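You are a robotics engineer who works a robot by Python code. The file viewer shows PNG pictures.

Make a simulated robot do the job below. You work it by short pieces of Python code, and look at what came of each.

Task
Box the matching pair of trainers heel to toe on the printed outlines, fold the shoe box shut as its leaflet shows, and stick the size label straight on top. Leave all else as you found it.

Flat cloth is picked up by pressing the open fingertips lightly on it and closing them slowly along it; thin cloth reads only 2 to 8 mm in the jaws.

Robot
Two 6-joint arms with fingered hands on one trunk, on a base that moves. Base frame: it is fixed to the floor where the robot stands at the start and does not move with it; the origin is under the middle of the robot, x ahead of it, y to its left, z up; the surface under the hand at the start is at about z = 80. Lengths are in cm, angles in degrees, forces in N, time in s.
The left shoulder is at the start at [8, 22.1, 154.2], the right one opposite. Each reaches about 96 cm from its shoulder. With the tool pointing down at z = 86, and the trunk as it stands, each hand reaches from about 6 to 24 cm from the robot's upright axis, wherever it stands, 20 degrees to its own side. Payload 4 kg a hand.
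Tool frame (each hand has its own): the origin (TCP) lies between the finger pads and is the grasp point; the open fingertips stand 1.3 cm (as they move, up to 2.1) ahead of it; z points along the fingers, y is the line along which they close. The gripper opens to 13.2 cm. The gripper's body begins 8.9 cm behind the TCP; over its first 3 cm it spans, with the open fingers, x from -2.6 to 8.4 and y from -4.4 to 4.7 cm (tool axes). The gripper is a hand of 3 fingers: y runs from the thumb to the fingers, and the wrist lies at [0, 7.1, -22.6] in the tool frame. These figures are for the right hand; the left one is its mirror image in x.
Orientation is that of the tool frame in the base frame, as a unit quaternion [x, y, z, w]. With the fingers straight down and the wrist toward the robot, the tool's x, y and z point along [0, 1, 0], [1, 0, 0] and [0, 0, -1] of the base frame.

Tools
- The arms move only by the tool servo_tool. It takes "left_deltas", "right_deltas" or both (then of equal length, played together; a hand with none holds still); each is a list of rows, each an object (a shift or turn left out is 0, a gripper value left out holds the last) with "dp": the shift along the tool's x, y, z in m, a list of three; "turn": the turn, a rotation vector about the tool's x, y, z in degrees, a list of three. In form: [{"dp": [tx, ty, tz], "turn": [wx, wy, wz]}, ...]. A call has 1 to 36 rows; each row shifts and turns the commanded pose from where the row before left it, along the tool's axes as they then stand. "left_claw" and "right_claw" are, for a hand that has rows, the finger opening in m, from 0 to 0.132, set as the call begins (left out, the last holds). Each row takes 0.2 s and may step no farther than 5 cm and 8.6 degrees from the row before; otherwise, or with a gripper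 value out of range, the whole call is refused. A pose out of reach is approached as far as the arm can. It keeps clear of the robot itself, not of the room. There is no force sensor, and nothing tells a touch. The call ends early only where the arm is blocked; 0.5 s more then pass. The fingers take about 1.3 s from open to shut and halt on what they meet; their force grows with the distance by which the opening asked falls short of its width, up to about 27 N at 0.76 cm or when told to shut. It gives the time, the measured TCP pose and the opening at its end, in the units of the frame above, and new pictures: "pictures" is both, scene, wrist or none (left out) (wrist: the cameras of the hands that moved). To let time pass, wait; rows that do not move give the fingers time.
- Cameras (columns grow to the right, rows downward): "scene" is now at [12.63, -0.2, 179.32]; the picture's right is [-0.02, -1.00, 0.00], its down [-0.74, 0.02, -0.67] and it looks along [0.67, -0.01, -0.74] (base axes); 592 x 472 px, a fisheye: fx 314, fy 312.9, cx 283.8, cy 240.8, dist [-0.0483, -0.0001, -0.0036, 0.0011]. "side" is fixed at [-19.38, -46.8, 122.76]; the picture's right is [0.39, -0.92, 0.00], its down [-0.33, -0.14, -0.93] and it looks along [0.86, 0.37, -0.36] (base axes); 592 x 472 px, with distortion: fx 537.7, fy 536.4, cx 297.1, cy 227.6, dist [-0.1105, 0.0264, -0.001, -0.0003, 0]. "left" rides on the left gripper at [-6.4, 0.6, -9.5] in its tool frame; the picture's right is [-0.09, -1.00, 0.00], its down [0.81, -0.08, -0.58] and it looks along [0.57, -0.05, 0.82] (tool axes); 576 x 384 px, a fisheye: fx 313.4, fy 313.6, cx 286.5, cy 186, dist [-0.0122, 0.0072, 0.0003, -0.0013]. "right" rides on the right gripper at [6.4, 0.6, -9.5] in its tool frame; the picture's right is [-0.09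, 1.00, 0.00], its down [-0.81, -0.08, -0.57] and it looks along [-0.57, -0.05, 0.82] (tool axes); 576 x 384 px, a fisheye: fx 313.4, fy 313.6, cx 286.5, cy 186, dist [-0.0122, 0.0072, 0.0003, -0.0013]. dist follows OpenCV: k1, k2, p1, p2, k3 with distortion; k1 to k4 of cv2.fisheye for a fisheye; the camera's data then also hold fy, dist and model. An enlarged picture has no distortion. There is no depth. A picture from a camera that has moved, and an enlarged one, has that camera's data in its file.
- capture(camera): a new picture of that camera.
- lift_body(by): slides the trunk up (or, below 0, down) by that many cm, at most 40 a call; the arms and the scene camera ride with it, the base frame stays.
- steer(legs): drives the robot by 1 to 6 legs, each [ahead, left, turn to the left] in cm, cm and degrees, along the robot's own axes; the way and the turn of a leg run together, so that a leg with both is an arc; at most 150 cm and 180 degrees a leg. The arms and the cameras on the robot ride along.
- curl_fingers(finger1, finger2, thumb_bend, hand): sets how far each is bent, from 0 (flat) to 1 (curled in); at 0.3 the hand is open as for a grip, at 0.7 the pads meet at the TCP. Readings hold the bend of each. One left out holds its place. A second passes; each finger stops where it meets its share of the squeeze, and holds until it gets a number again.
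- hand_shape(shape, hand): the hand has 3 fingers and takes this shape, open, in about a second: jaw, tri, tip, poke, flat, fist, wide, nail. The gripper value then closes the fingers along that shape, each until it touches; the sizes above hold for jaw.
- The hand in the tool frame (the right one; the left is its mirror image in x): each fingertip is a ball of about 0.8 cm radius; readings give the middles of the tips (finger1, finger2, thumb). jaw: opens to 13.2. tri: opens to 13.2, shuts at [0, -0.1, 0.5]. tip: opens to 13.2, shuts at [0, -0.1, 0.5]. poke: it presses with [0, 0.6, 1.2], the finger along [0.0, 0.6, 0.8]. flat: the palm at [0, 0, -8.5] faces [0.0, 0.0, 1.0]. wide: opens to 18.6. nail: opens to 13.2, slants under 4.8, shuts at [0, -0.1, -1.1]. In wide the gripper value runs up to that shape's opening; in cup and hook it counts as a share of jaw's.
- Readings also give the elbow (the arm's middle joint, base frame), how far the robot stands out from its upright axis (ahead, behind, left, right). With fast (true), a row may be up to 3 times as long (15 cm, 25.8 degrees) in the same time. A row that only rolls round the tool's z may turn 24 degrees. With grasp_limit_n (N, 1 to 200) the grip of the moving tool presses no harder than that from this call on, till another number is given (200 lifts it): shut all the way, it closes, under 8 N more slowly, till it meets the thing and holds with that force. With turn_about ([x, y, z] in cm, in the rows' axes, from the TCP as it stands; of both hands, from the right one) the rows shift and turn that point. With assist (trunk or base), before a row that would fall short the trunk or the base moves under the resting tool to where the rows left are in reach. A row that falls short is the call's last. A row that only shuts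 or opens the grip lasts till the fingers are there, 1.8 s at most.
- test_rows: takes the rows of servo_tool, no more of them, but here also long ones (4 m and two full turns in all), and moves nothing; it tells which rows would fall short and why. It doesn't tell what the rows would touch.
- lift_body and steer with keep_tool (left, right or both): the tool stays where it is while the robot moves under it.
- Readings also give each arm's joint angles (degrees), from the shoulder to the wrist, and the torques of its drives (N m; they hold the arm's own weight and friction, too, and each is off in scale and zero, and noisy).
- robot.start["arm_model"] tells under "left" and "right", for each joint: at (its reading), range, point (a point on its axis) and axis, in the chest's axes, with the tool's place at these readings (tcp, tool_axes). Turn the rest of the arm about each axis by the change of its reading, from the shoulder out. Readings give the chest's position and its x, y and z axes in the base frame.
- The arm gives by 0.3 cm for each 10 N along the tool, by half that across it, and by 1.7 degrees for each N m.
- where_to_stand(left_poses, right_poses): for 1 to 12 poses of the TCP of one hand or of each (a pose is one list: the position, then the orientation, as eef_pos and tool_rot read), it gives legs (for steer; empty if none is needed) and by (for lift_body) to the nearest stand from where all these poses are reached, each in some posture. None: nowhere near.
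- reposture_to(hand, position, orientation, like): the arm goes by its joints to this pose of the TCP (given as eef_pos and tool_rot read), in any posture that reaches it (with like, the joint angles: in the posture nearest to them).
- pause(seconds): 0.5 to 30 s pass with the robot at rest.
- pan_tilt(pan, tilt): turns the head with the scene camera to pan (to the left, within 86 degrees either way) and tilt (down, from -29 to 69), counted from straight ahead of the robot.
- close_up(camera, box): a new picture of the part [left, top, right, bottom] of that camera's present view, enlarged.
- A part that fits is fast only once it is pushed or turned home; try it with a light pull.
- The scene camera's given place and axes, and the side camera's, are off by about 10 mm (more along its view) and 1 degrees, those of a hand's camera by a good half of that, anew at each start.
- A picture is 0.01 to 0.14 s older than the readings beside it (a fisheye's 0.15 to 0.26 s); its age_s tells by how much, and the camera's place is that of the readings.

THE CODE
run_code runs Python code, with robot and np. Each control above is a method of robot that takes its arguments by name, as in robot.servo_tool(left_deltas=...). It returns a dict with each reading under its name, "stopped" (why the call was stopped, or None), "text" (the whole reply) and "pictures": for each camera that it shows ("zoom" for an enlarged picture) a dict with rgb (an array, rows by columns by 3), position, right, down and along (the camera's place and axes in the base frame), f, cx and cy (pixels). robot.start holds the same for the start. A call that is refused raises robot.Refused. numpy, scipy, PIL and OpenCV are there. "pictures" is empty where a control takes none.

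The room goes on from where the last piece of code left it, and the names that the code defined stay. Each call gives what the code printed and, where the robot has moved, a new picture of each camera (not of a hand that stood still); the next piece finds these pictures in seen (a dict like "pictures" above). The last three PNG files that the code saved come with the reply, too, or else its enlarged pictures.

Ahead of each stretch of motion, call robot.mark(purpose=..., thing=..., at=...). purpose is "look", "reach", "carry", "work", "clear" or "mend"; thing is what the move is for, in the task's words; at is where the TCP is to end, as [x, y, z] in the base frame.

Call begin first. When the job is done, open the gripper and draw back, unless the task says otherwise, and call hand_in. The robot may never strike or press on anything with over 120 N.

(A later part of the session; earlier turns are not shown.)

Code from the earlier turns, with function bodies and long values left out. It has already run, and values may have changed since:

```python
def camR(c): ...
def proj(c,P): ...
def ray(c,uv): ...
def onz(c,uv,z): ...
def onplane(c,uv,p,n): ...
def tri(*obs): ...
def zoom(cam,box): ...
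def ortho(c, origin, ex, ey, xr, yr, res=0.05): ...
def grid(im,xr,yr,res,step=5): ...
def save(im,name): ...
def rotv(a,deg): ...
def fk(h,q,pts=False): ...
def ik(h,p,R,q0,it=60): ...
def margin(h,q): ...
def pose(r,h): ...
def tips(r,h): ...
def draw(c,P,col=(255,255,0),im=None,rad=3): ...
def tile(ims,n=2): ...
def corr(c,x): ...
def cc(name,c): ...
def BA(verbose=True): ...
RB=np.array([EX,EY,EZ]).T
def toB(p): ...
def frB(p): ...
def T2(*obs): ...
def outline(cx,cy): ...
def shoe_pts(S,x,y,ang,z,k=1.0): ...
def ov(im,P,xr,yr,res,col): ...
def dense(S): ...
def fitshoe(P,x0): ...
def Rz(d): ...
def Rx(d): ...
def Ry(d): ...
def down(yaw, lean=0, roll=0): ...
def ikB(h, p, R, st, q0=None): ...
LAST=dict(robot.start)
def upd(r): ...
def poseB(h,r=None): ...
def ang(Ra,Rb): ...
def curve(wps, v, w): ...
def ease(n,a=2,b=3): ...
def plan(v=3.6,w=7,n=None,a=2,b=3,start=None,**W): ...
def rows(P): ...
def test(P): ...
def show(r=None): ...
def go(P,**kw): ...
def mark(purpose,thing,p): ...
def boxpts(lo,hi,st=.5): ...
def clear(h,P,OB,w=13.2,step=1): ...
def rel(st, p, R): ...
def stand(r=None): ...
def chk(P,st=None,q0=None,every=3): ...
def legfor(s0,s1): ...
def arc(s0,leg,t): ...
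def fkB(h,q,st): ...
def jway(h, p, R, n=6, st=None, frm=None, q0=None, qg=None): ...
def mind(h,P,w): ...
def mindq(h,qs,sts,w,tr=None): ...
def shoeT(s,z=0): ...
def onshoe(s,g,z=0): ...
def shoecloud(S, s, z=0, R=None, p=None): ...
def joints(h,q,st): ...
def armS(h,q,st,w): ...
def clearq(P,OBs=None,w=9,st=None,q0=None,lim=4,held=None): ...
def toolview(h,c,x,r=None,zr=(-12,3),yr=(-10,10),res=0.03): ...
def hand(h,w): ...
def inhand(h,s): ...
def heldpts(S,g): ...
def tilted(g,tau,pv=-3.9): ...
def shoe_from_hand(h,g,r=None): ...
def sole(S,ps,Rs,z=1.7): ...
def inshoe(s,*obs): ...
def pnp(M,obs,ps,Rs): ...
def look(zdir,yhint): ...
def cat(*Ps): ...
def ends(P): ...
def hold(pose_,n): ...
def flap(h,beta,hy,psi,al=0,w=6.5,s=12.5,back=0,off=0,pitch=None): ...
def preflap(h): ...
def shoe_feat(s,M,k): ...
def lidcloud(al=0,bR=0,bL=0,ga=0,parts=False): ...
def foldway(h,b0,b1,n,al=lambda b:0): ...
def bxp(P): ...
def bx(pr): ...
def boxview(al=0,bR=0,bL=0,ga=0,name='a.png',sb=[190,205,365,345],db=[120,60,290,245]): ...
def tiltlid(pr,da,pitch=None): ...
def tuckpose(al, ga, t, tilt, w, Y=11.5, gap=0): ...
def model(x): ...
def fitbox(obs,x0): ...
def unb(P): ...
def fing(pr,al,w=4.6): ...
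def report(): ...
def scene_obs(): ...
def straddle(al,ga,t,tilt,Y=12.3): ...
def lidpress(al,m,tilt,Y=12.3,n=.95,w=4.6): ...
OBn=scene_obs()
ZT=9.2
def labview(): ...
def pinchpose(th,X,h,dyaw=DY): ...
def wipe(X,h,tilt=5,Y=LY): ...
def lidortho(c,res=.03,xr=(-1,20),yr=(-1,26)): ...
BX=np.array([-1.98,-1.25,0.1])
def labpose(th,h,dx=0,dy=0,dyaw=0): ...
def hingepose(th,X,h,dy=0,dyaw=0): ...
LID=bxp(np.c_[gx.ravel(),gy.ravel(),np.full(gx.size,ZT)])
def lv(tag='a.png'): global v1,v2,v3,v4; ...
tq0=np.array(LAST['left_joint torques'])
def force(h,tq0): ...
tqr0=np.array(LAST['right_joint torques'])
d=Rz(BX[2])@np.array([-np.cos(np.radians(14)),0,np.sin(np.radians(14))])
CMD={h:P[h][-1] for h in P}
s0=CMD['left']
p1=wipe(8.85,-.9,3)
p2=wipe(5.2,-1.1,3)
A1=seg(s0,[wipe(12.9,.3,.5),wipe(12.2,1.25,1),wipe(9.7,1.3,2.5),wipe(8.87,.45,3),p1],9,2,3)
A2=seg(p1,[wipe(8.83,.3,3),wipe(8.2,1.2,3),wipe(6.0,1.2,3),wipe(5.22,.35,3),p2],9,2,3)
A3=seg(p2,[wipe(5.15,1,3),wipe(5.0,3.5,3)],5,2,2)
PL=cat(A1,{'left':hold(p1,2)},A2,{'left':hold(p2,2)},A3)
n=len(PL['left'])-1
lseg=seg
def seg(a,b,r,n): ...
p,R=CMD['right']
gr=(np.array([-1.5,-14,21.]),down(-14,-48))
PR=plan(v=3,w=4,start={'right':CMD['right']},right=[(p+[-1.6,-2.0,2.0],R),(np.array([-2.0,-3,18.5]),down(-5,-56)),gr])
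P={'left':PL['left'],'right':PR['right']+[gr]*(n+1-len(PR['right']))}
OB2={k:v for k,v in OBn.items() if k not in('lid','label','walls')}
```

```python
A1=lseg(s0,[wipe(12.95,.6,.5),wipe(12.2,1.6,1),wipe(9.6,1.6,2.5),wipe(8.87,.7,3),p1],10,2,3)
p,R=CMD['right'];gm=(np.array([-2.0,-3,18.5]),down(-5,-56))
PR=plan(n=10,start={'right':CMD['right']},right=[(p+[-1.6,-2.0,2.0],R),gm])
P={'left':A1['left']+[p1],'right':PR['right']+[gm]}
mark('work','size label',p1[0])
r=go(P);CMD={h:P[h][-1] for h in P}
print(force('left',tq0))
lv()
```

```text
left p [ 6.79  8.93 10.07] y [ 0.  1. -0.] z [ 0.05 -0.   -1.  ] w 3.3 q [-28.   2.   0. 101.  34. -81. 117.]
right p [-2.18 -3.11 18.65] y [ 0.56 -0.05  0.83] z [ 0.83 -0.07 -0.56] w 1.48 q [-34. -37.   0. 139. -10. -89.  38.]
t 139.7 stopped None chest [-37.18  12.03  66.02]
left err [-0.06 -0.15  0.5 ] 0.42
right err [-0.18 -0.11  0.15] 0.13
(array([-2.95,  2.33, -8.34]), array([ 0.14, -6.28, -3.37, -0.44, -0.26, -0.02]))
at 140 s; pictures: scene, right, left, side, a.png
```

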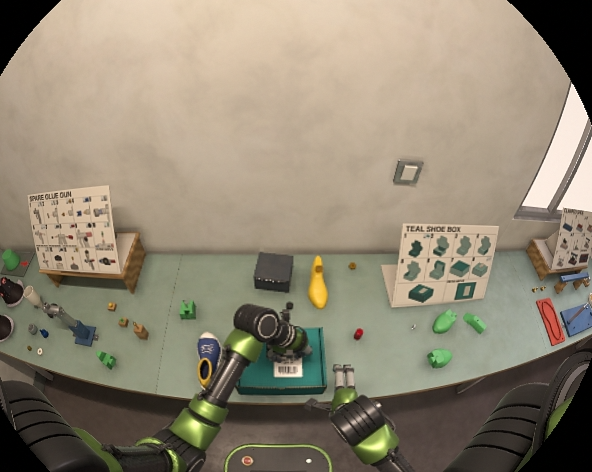

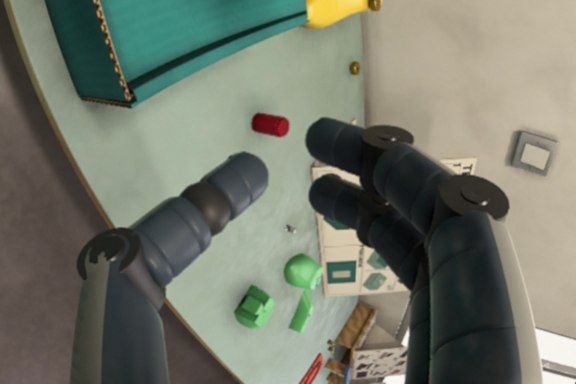

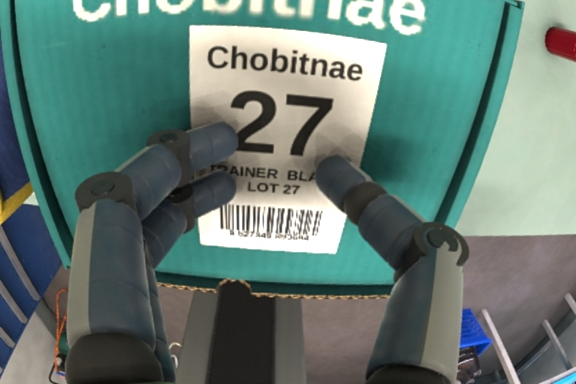

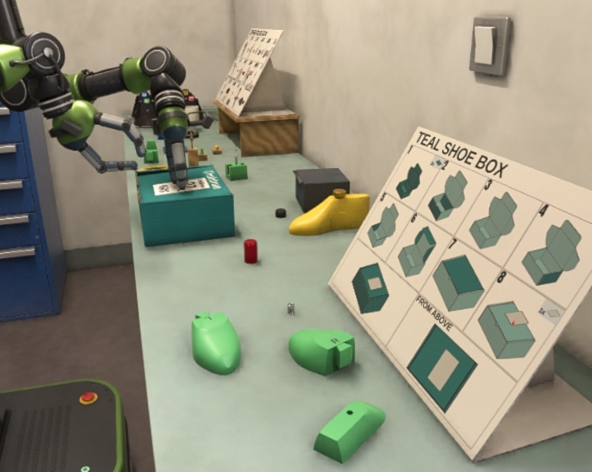

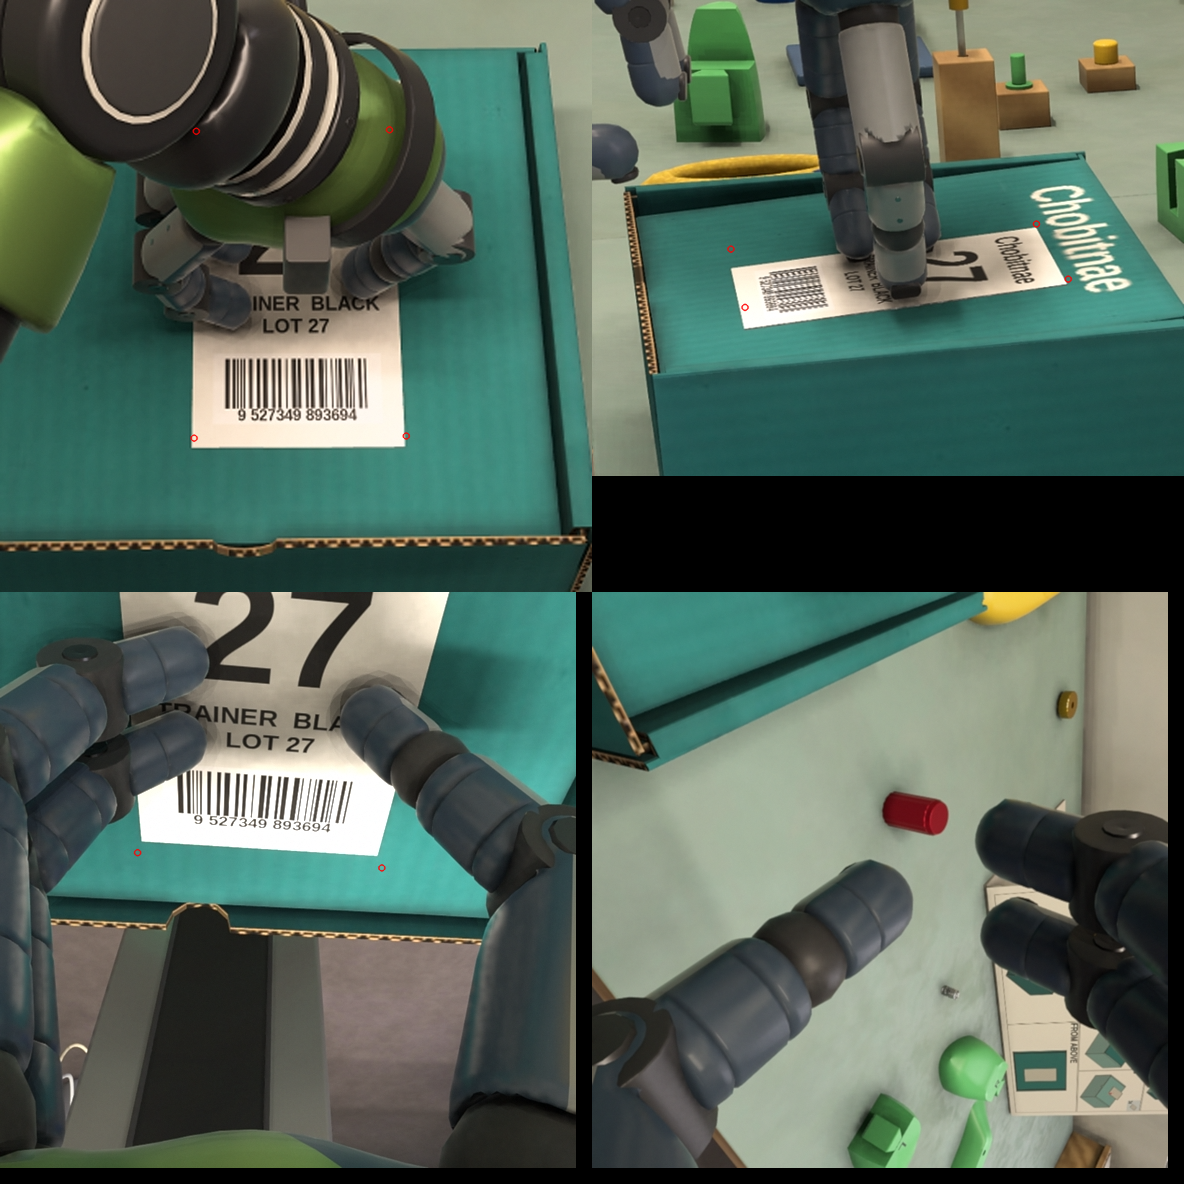

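```python
A2=lseg(p1,[wipe(8.85,.5,3),wipe(8.2,1.4,3),wipe(5.9,1.4,3),wipe(5.22,.5,3),p2],10,2,3)
A3=lseg(p2,[wipe(5.2,1,3),wipe(5.0,3.2,3)],5,2,2)
PL=cat(A2,{'left':hold(p2,4)},A3);n=len(PL['left'])-1
PR=plan(n=8,start={'right':CMD['right']},right=[gr])
P={'left':PL['left'],'right':PR['right']+[gr]*(n-8)}
clearq({'right':PR['right']},{'lid':LID},w=13.2,lim=4)
clearq(P,{},w={'left':3.2,'right':13.2})
mark('work','size label',p2[0])
r=go(P,right_claw=0.132);CMD={h:P[h][-1] for h in P}
lv()
```

```text
clear left lid {'cam': (2.9, 2)}
  clear left walls {'finger': (0.9, 9), 'thumb': (2.0, 9)}
  arms apart (7.0, 'body', 'finger', 0)
left p [ 2.93  9.   13.92] y [ 0.  1. -0.] z [ 0.05 -0.   -1.  ] w 3.24 q [-30.  -2.   0. 112.  33. -86. 123.]
right p [ -1.7  -14.06  20.92] y [ 0.65 -0.16  0.74] z [ 0.72 -0.18 -0.67] w 13.2 q [   4.  -33.    0.  144.   -2. -103.    9.]
t 145.0 stopped None chest [-37.08  12.07  65.97]
left err [-0.07 -0.07  0.25] 0.37
right err [-0.2  -0.06 -0.08] 0.26
at 145 s; pictures: scene, right, left, side, a.png
```

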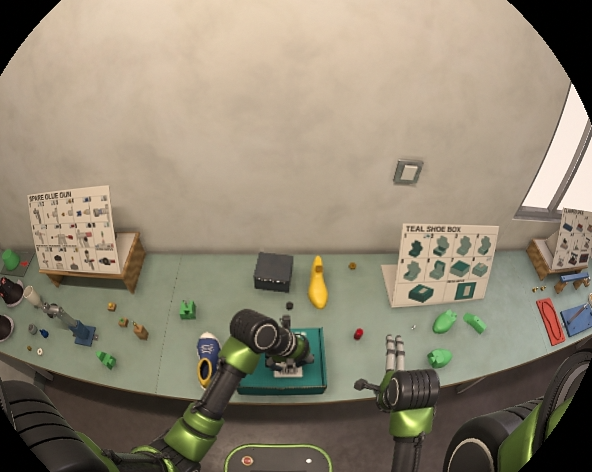

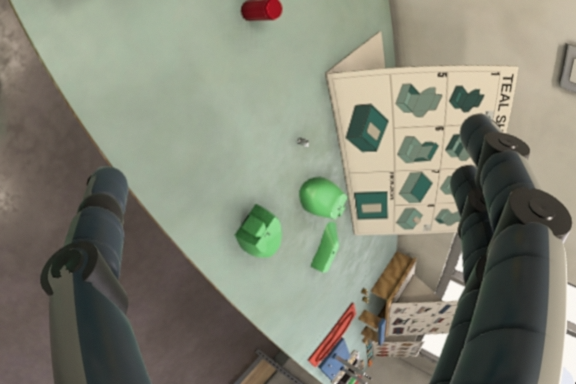

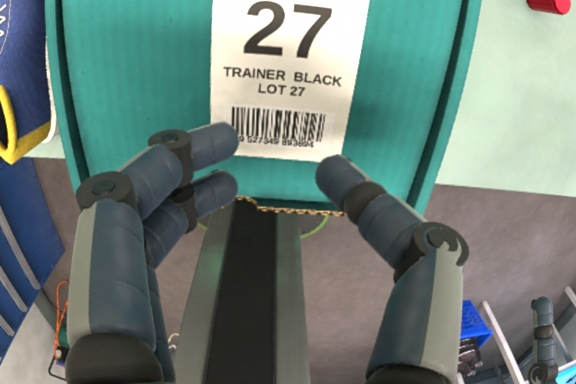

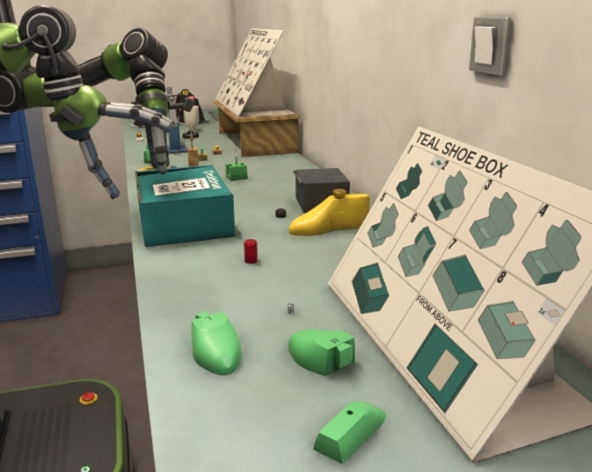

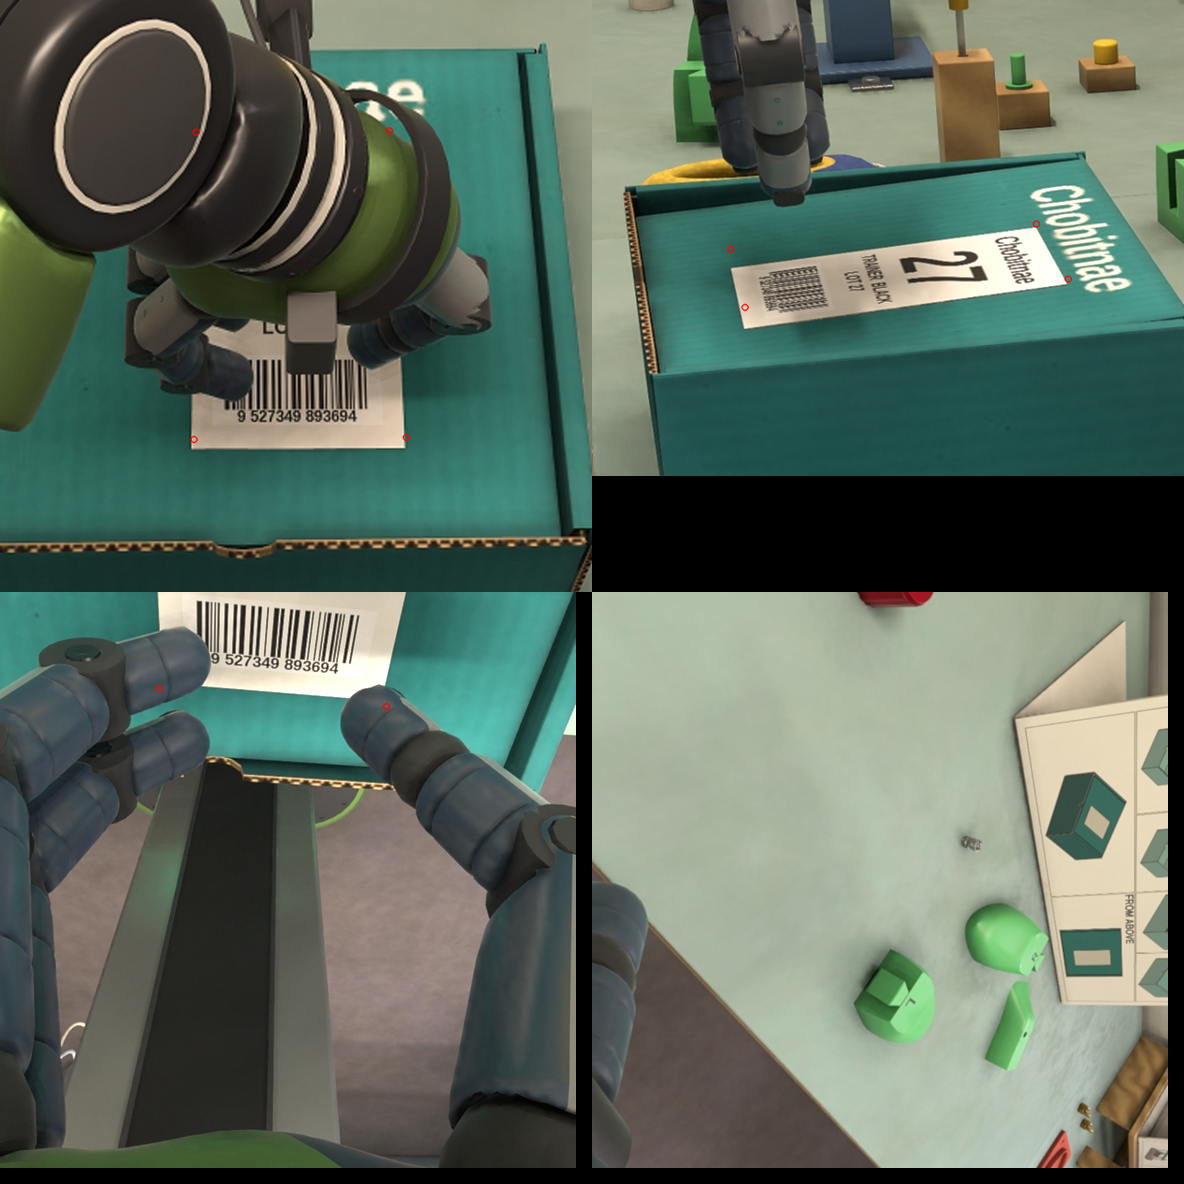

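```python
p,R=CMD['left']
gl=(np.array([0.,31,25.]),Ry(-12)@R)
P=plan(v=3.2,w=4,start={'left':CMD['left']},left=[(p+[-.2,1.5,4],R),(np.array([1.5,19,22.5]),Ry(-6)@R),gl])
chk(P);test(P)
clearq(P,{'lid':LID,**OB2},w=13.2,lim=6)
```

```text
left min margin 2.5 at 11, max err 0.00, max step 6.5 end [   9.  -14.  142.   46. -113.  100.]
[[-30, -2, 111, 33, -85, 123], [-27, -2, 120, 34, -94, 125], [-14, -9, 134, 37, -102, 116], [3, -13, 141, 44, -110, 104]]
11 rows; every row is in reach
left fingertips at the last pose, as now bent (base frame): [[86.1, 40.2, 105.1], [84.6, 41.9, 104.5], [81.6, 37.9, 104.9]]
  clear left lid {'finger': (3.1, 0), 'thumb': (3.2, 0)}
at 145 s; pictures: scene, side
```

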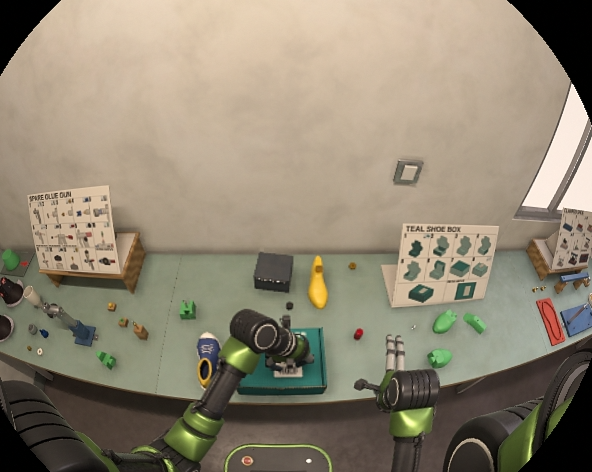

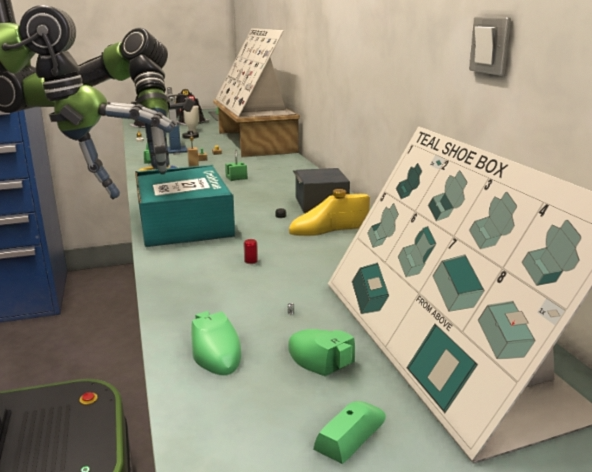

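```python
gl=(np.array([2.5,32,23.5]),Ry(-13)@R)
P=plan(v=3.2,w=4,start={'left':CMD['left']},left=[(p+[-.1,1.5,4],R),(np.array([2.7,19,21.5]),Ry(-6)@R),gl])
chk(P,every=0)
mark('clear','shoe box',gl[0])
r=go(P,left_claw=0.132)
f1=zoom('scene',[228,316,336,402]);f2=zoom('side',[130,150,250,246]);f3=zoom('scene',[392,215,505,312]);f4=zoom('side',[335,300,545,440])
save(tile([f1['rgb'],f2['rgb'],f3['rgb'],f4['rgb']]),'a.png')
al=np.degrees(np.arctan(1.0/17.7));ex=RB@Rz(BX[2])@Ry(-al)@[1,0,0];ey=RB@Rz(BX[2])@[0,1,0];o=frB(bxp([0,0,ZT-1.0]))
save(tile([grid(ortho(cc(n_,c_),o,ex,ey,(-1,20),(-1,26),.03),(-1,20),(-1,26),.03,2) for n_,c_ in(('scene',f1),('side',f2))]),'b.png')
```

```text
left min margin 4.3 at 11, max err 0.00, max step 6.5 end [  11.  -12.  137.   46. -111.   96.]
left p [ 2.5  32.06 23.49] y [ 0.01  1.   -0.01] z [ 0.28 -0.01 -0.96] w 13.09 q [  11.  -12.    0.  137.   46. -111.   96.]
right p [ -1.7  -14.04  20.95] y [ 0.65 -0.16  0.74] z [ 0.72 -0.18 -0.67] w 13.2 q [   4.  -33.    0.  144.   -2. -103.    9.]
t 147.8 stopped None chest [-37.07  12.15  66.03]
left err [ 0.    0.06 -0.01] 0.53
at 148 s; pictures: scene, left, side, a.png, b.png
```

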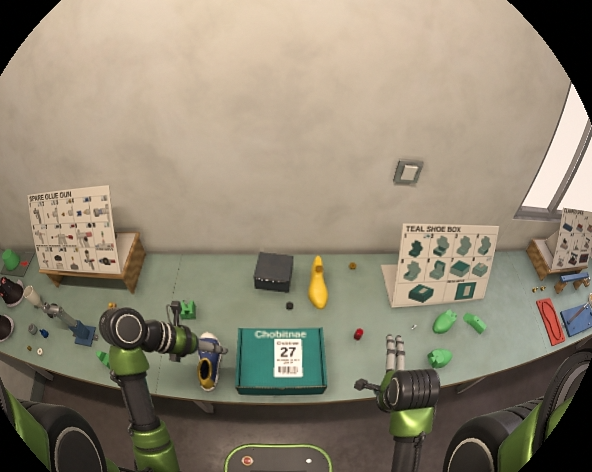

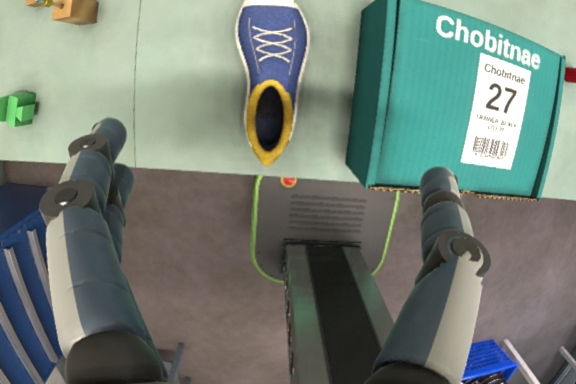

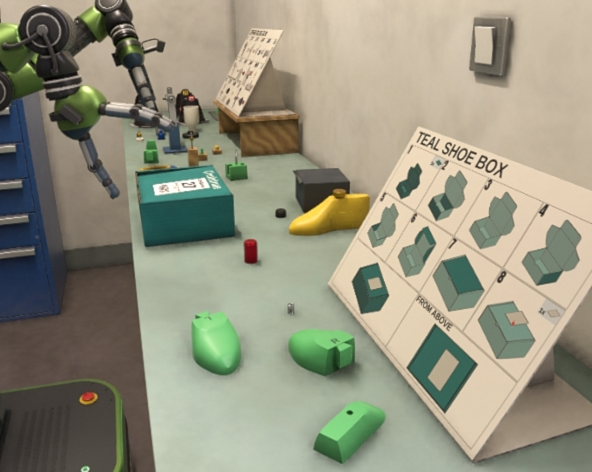

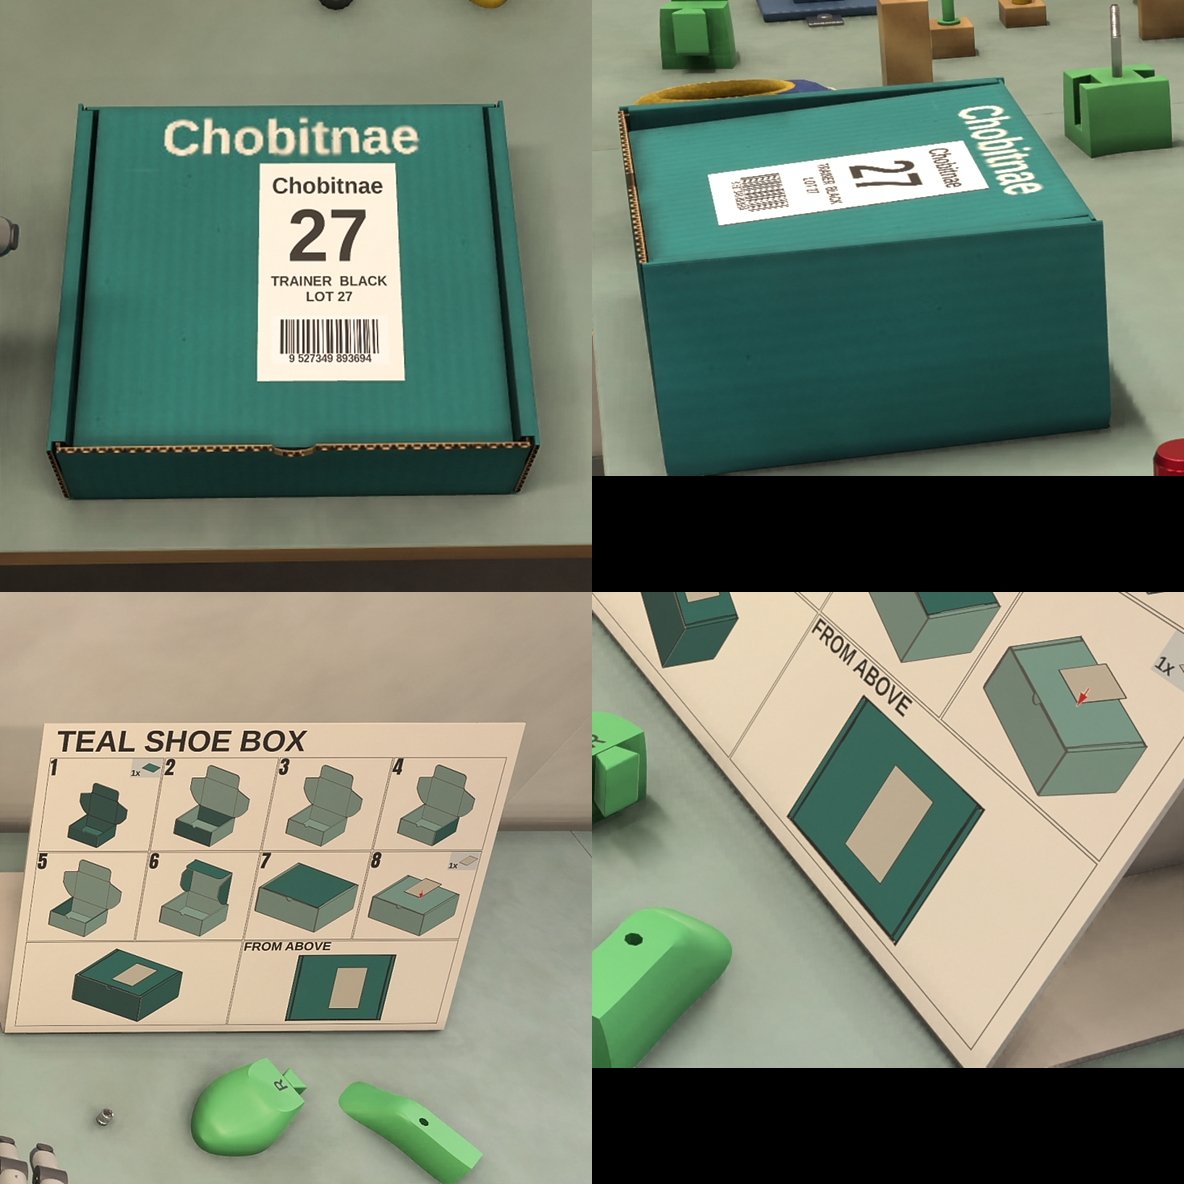

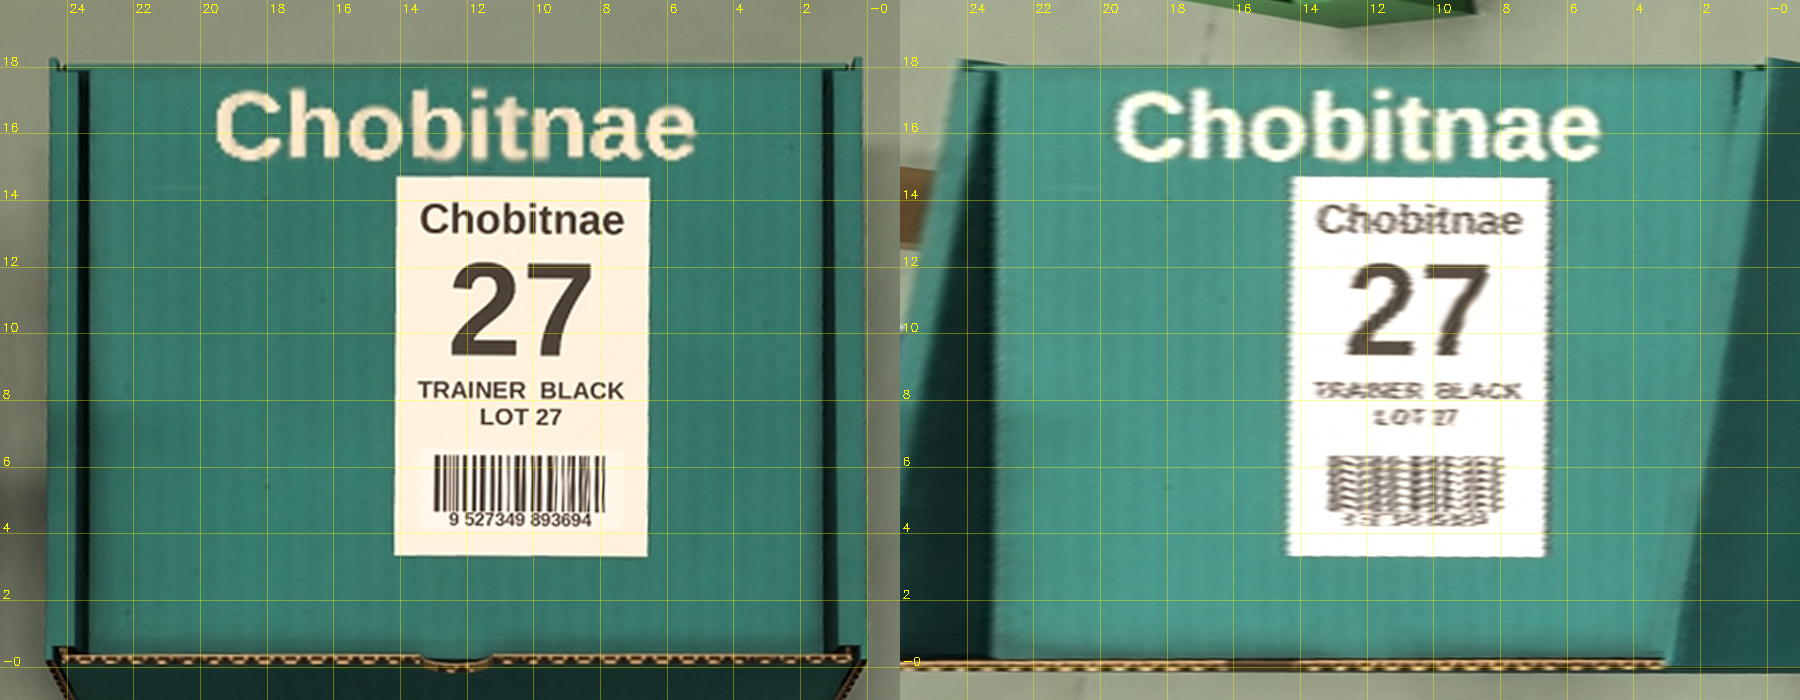

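```python
a0=robot.start['pictures']['side']['rgb'];a1=robot.capture(camera='side')['pictures']['side']['rgb']
s0_=robot.start['pictures']['scene']['rgb'];s1_=robot.capture(camera='scene')['pictures']['scene']['rgb']
df=np.clip(np.abs(a0.astype(int)-a1.astype(int))*3,0,255).astype(np.uint8)
save(tile([a0,a1,df,s1_]),'a.png')
c=cc('side',zoom('side',[130,150,250,246]))
o=frB(bxp([0,23.3,0]));save(grid(ortho(c,o,np.array([0,0,1.]),-(RB@Rz(BX[2])@[1,0,0]),(6,11),(-19,1),.02),(6,11),(-19,1),.02,1),'b.png')
```

```text
at 148 s; pictures: a.png, b.png
```

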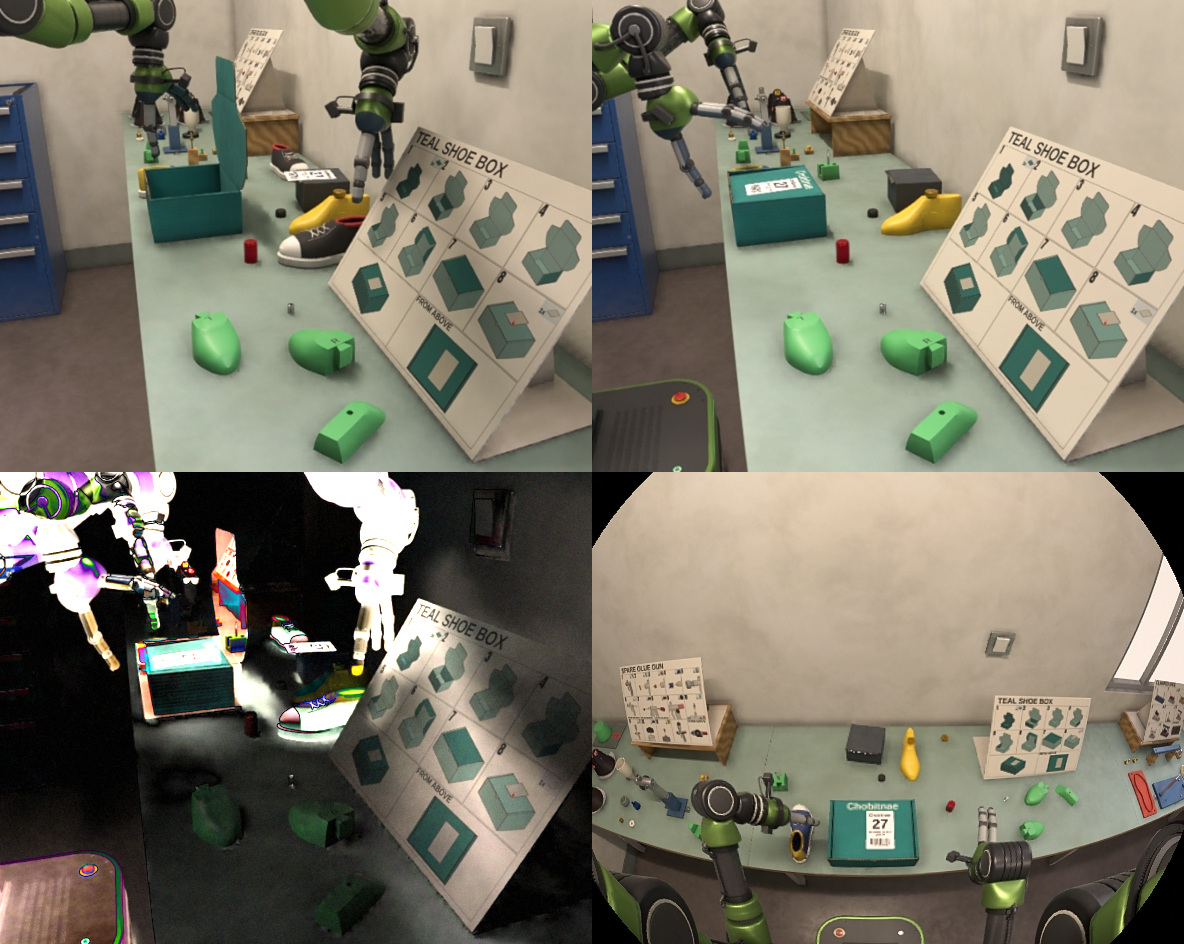

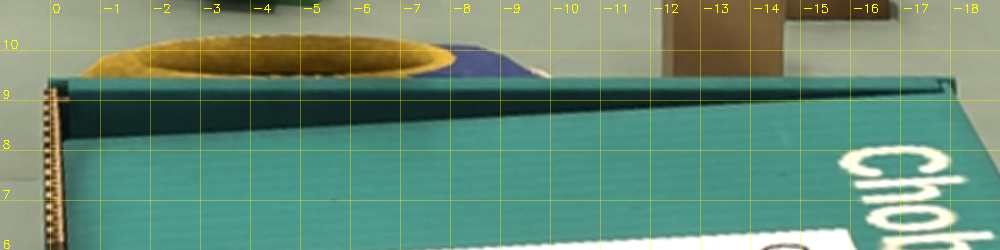

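Request:
hand_in()

```text
Handed in.
```

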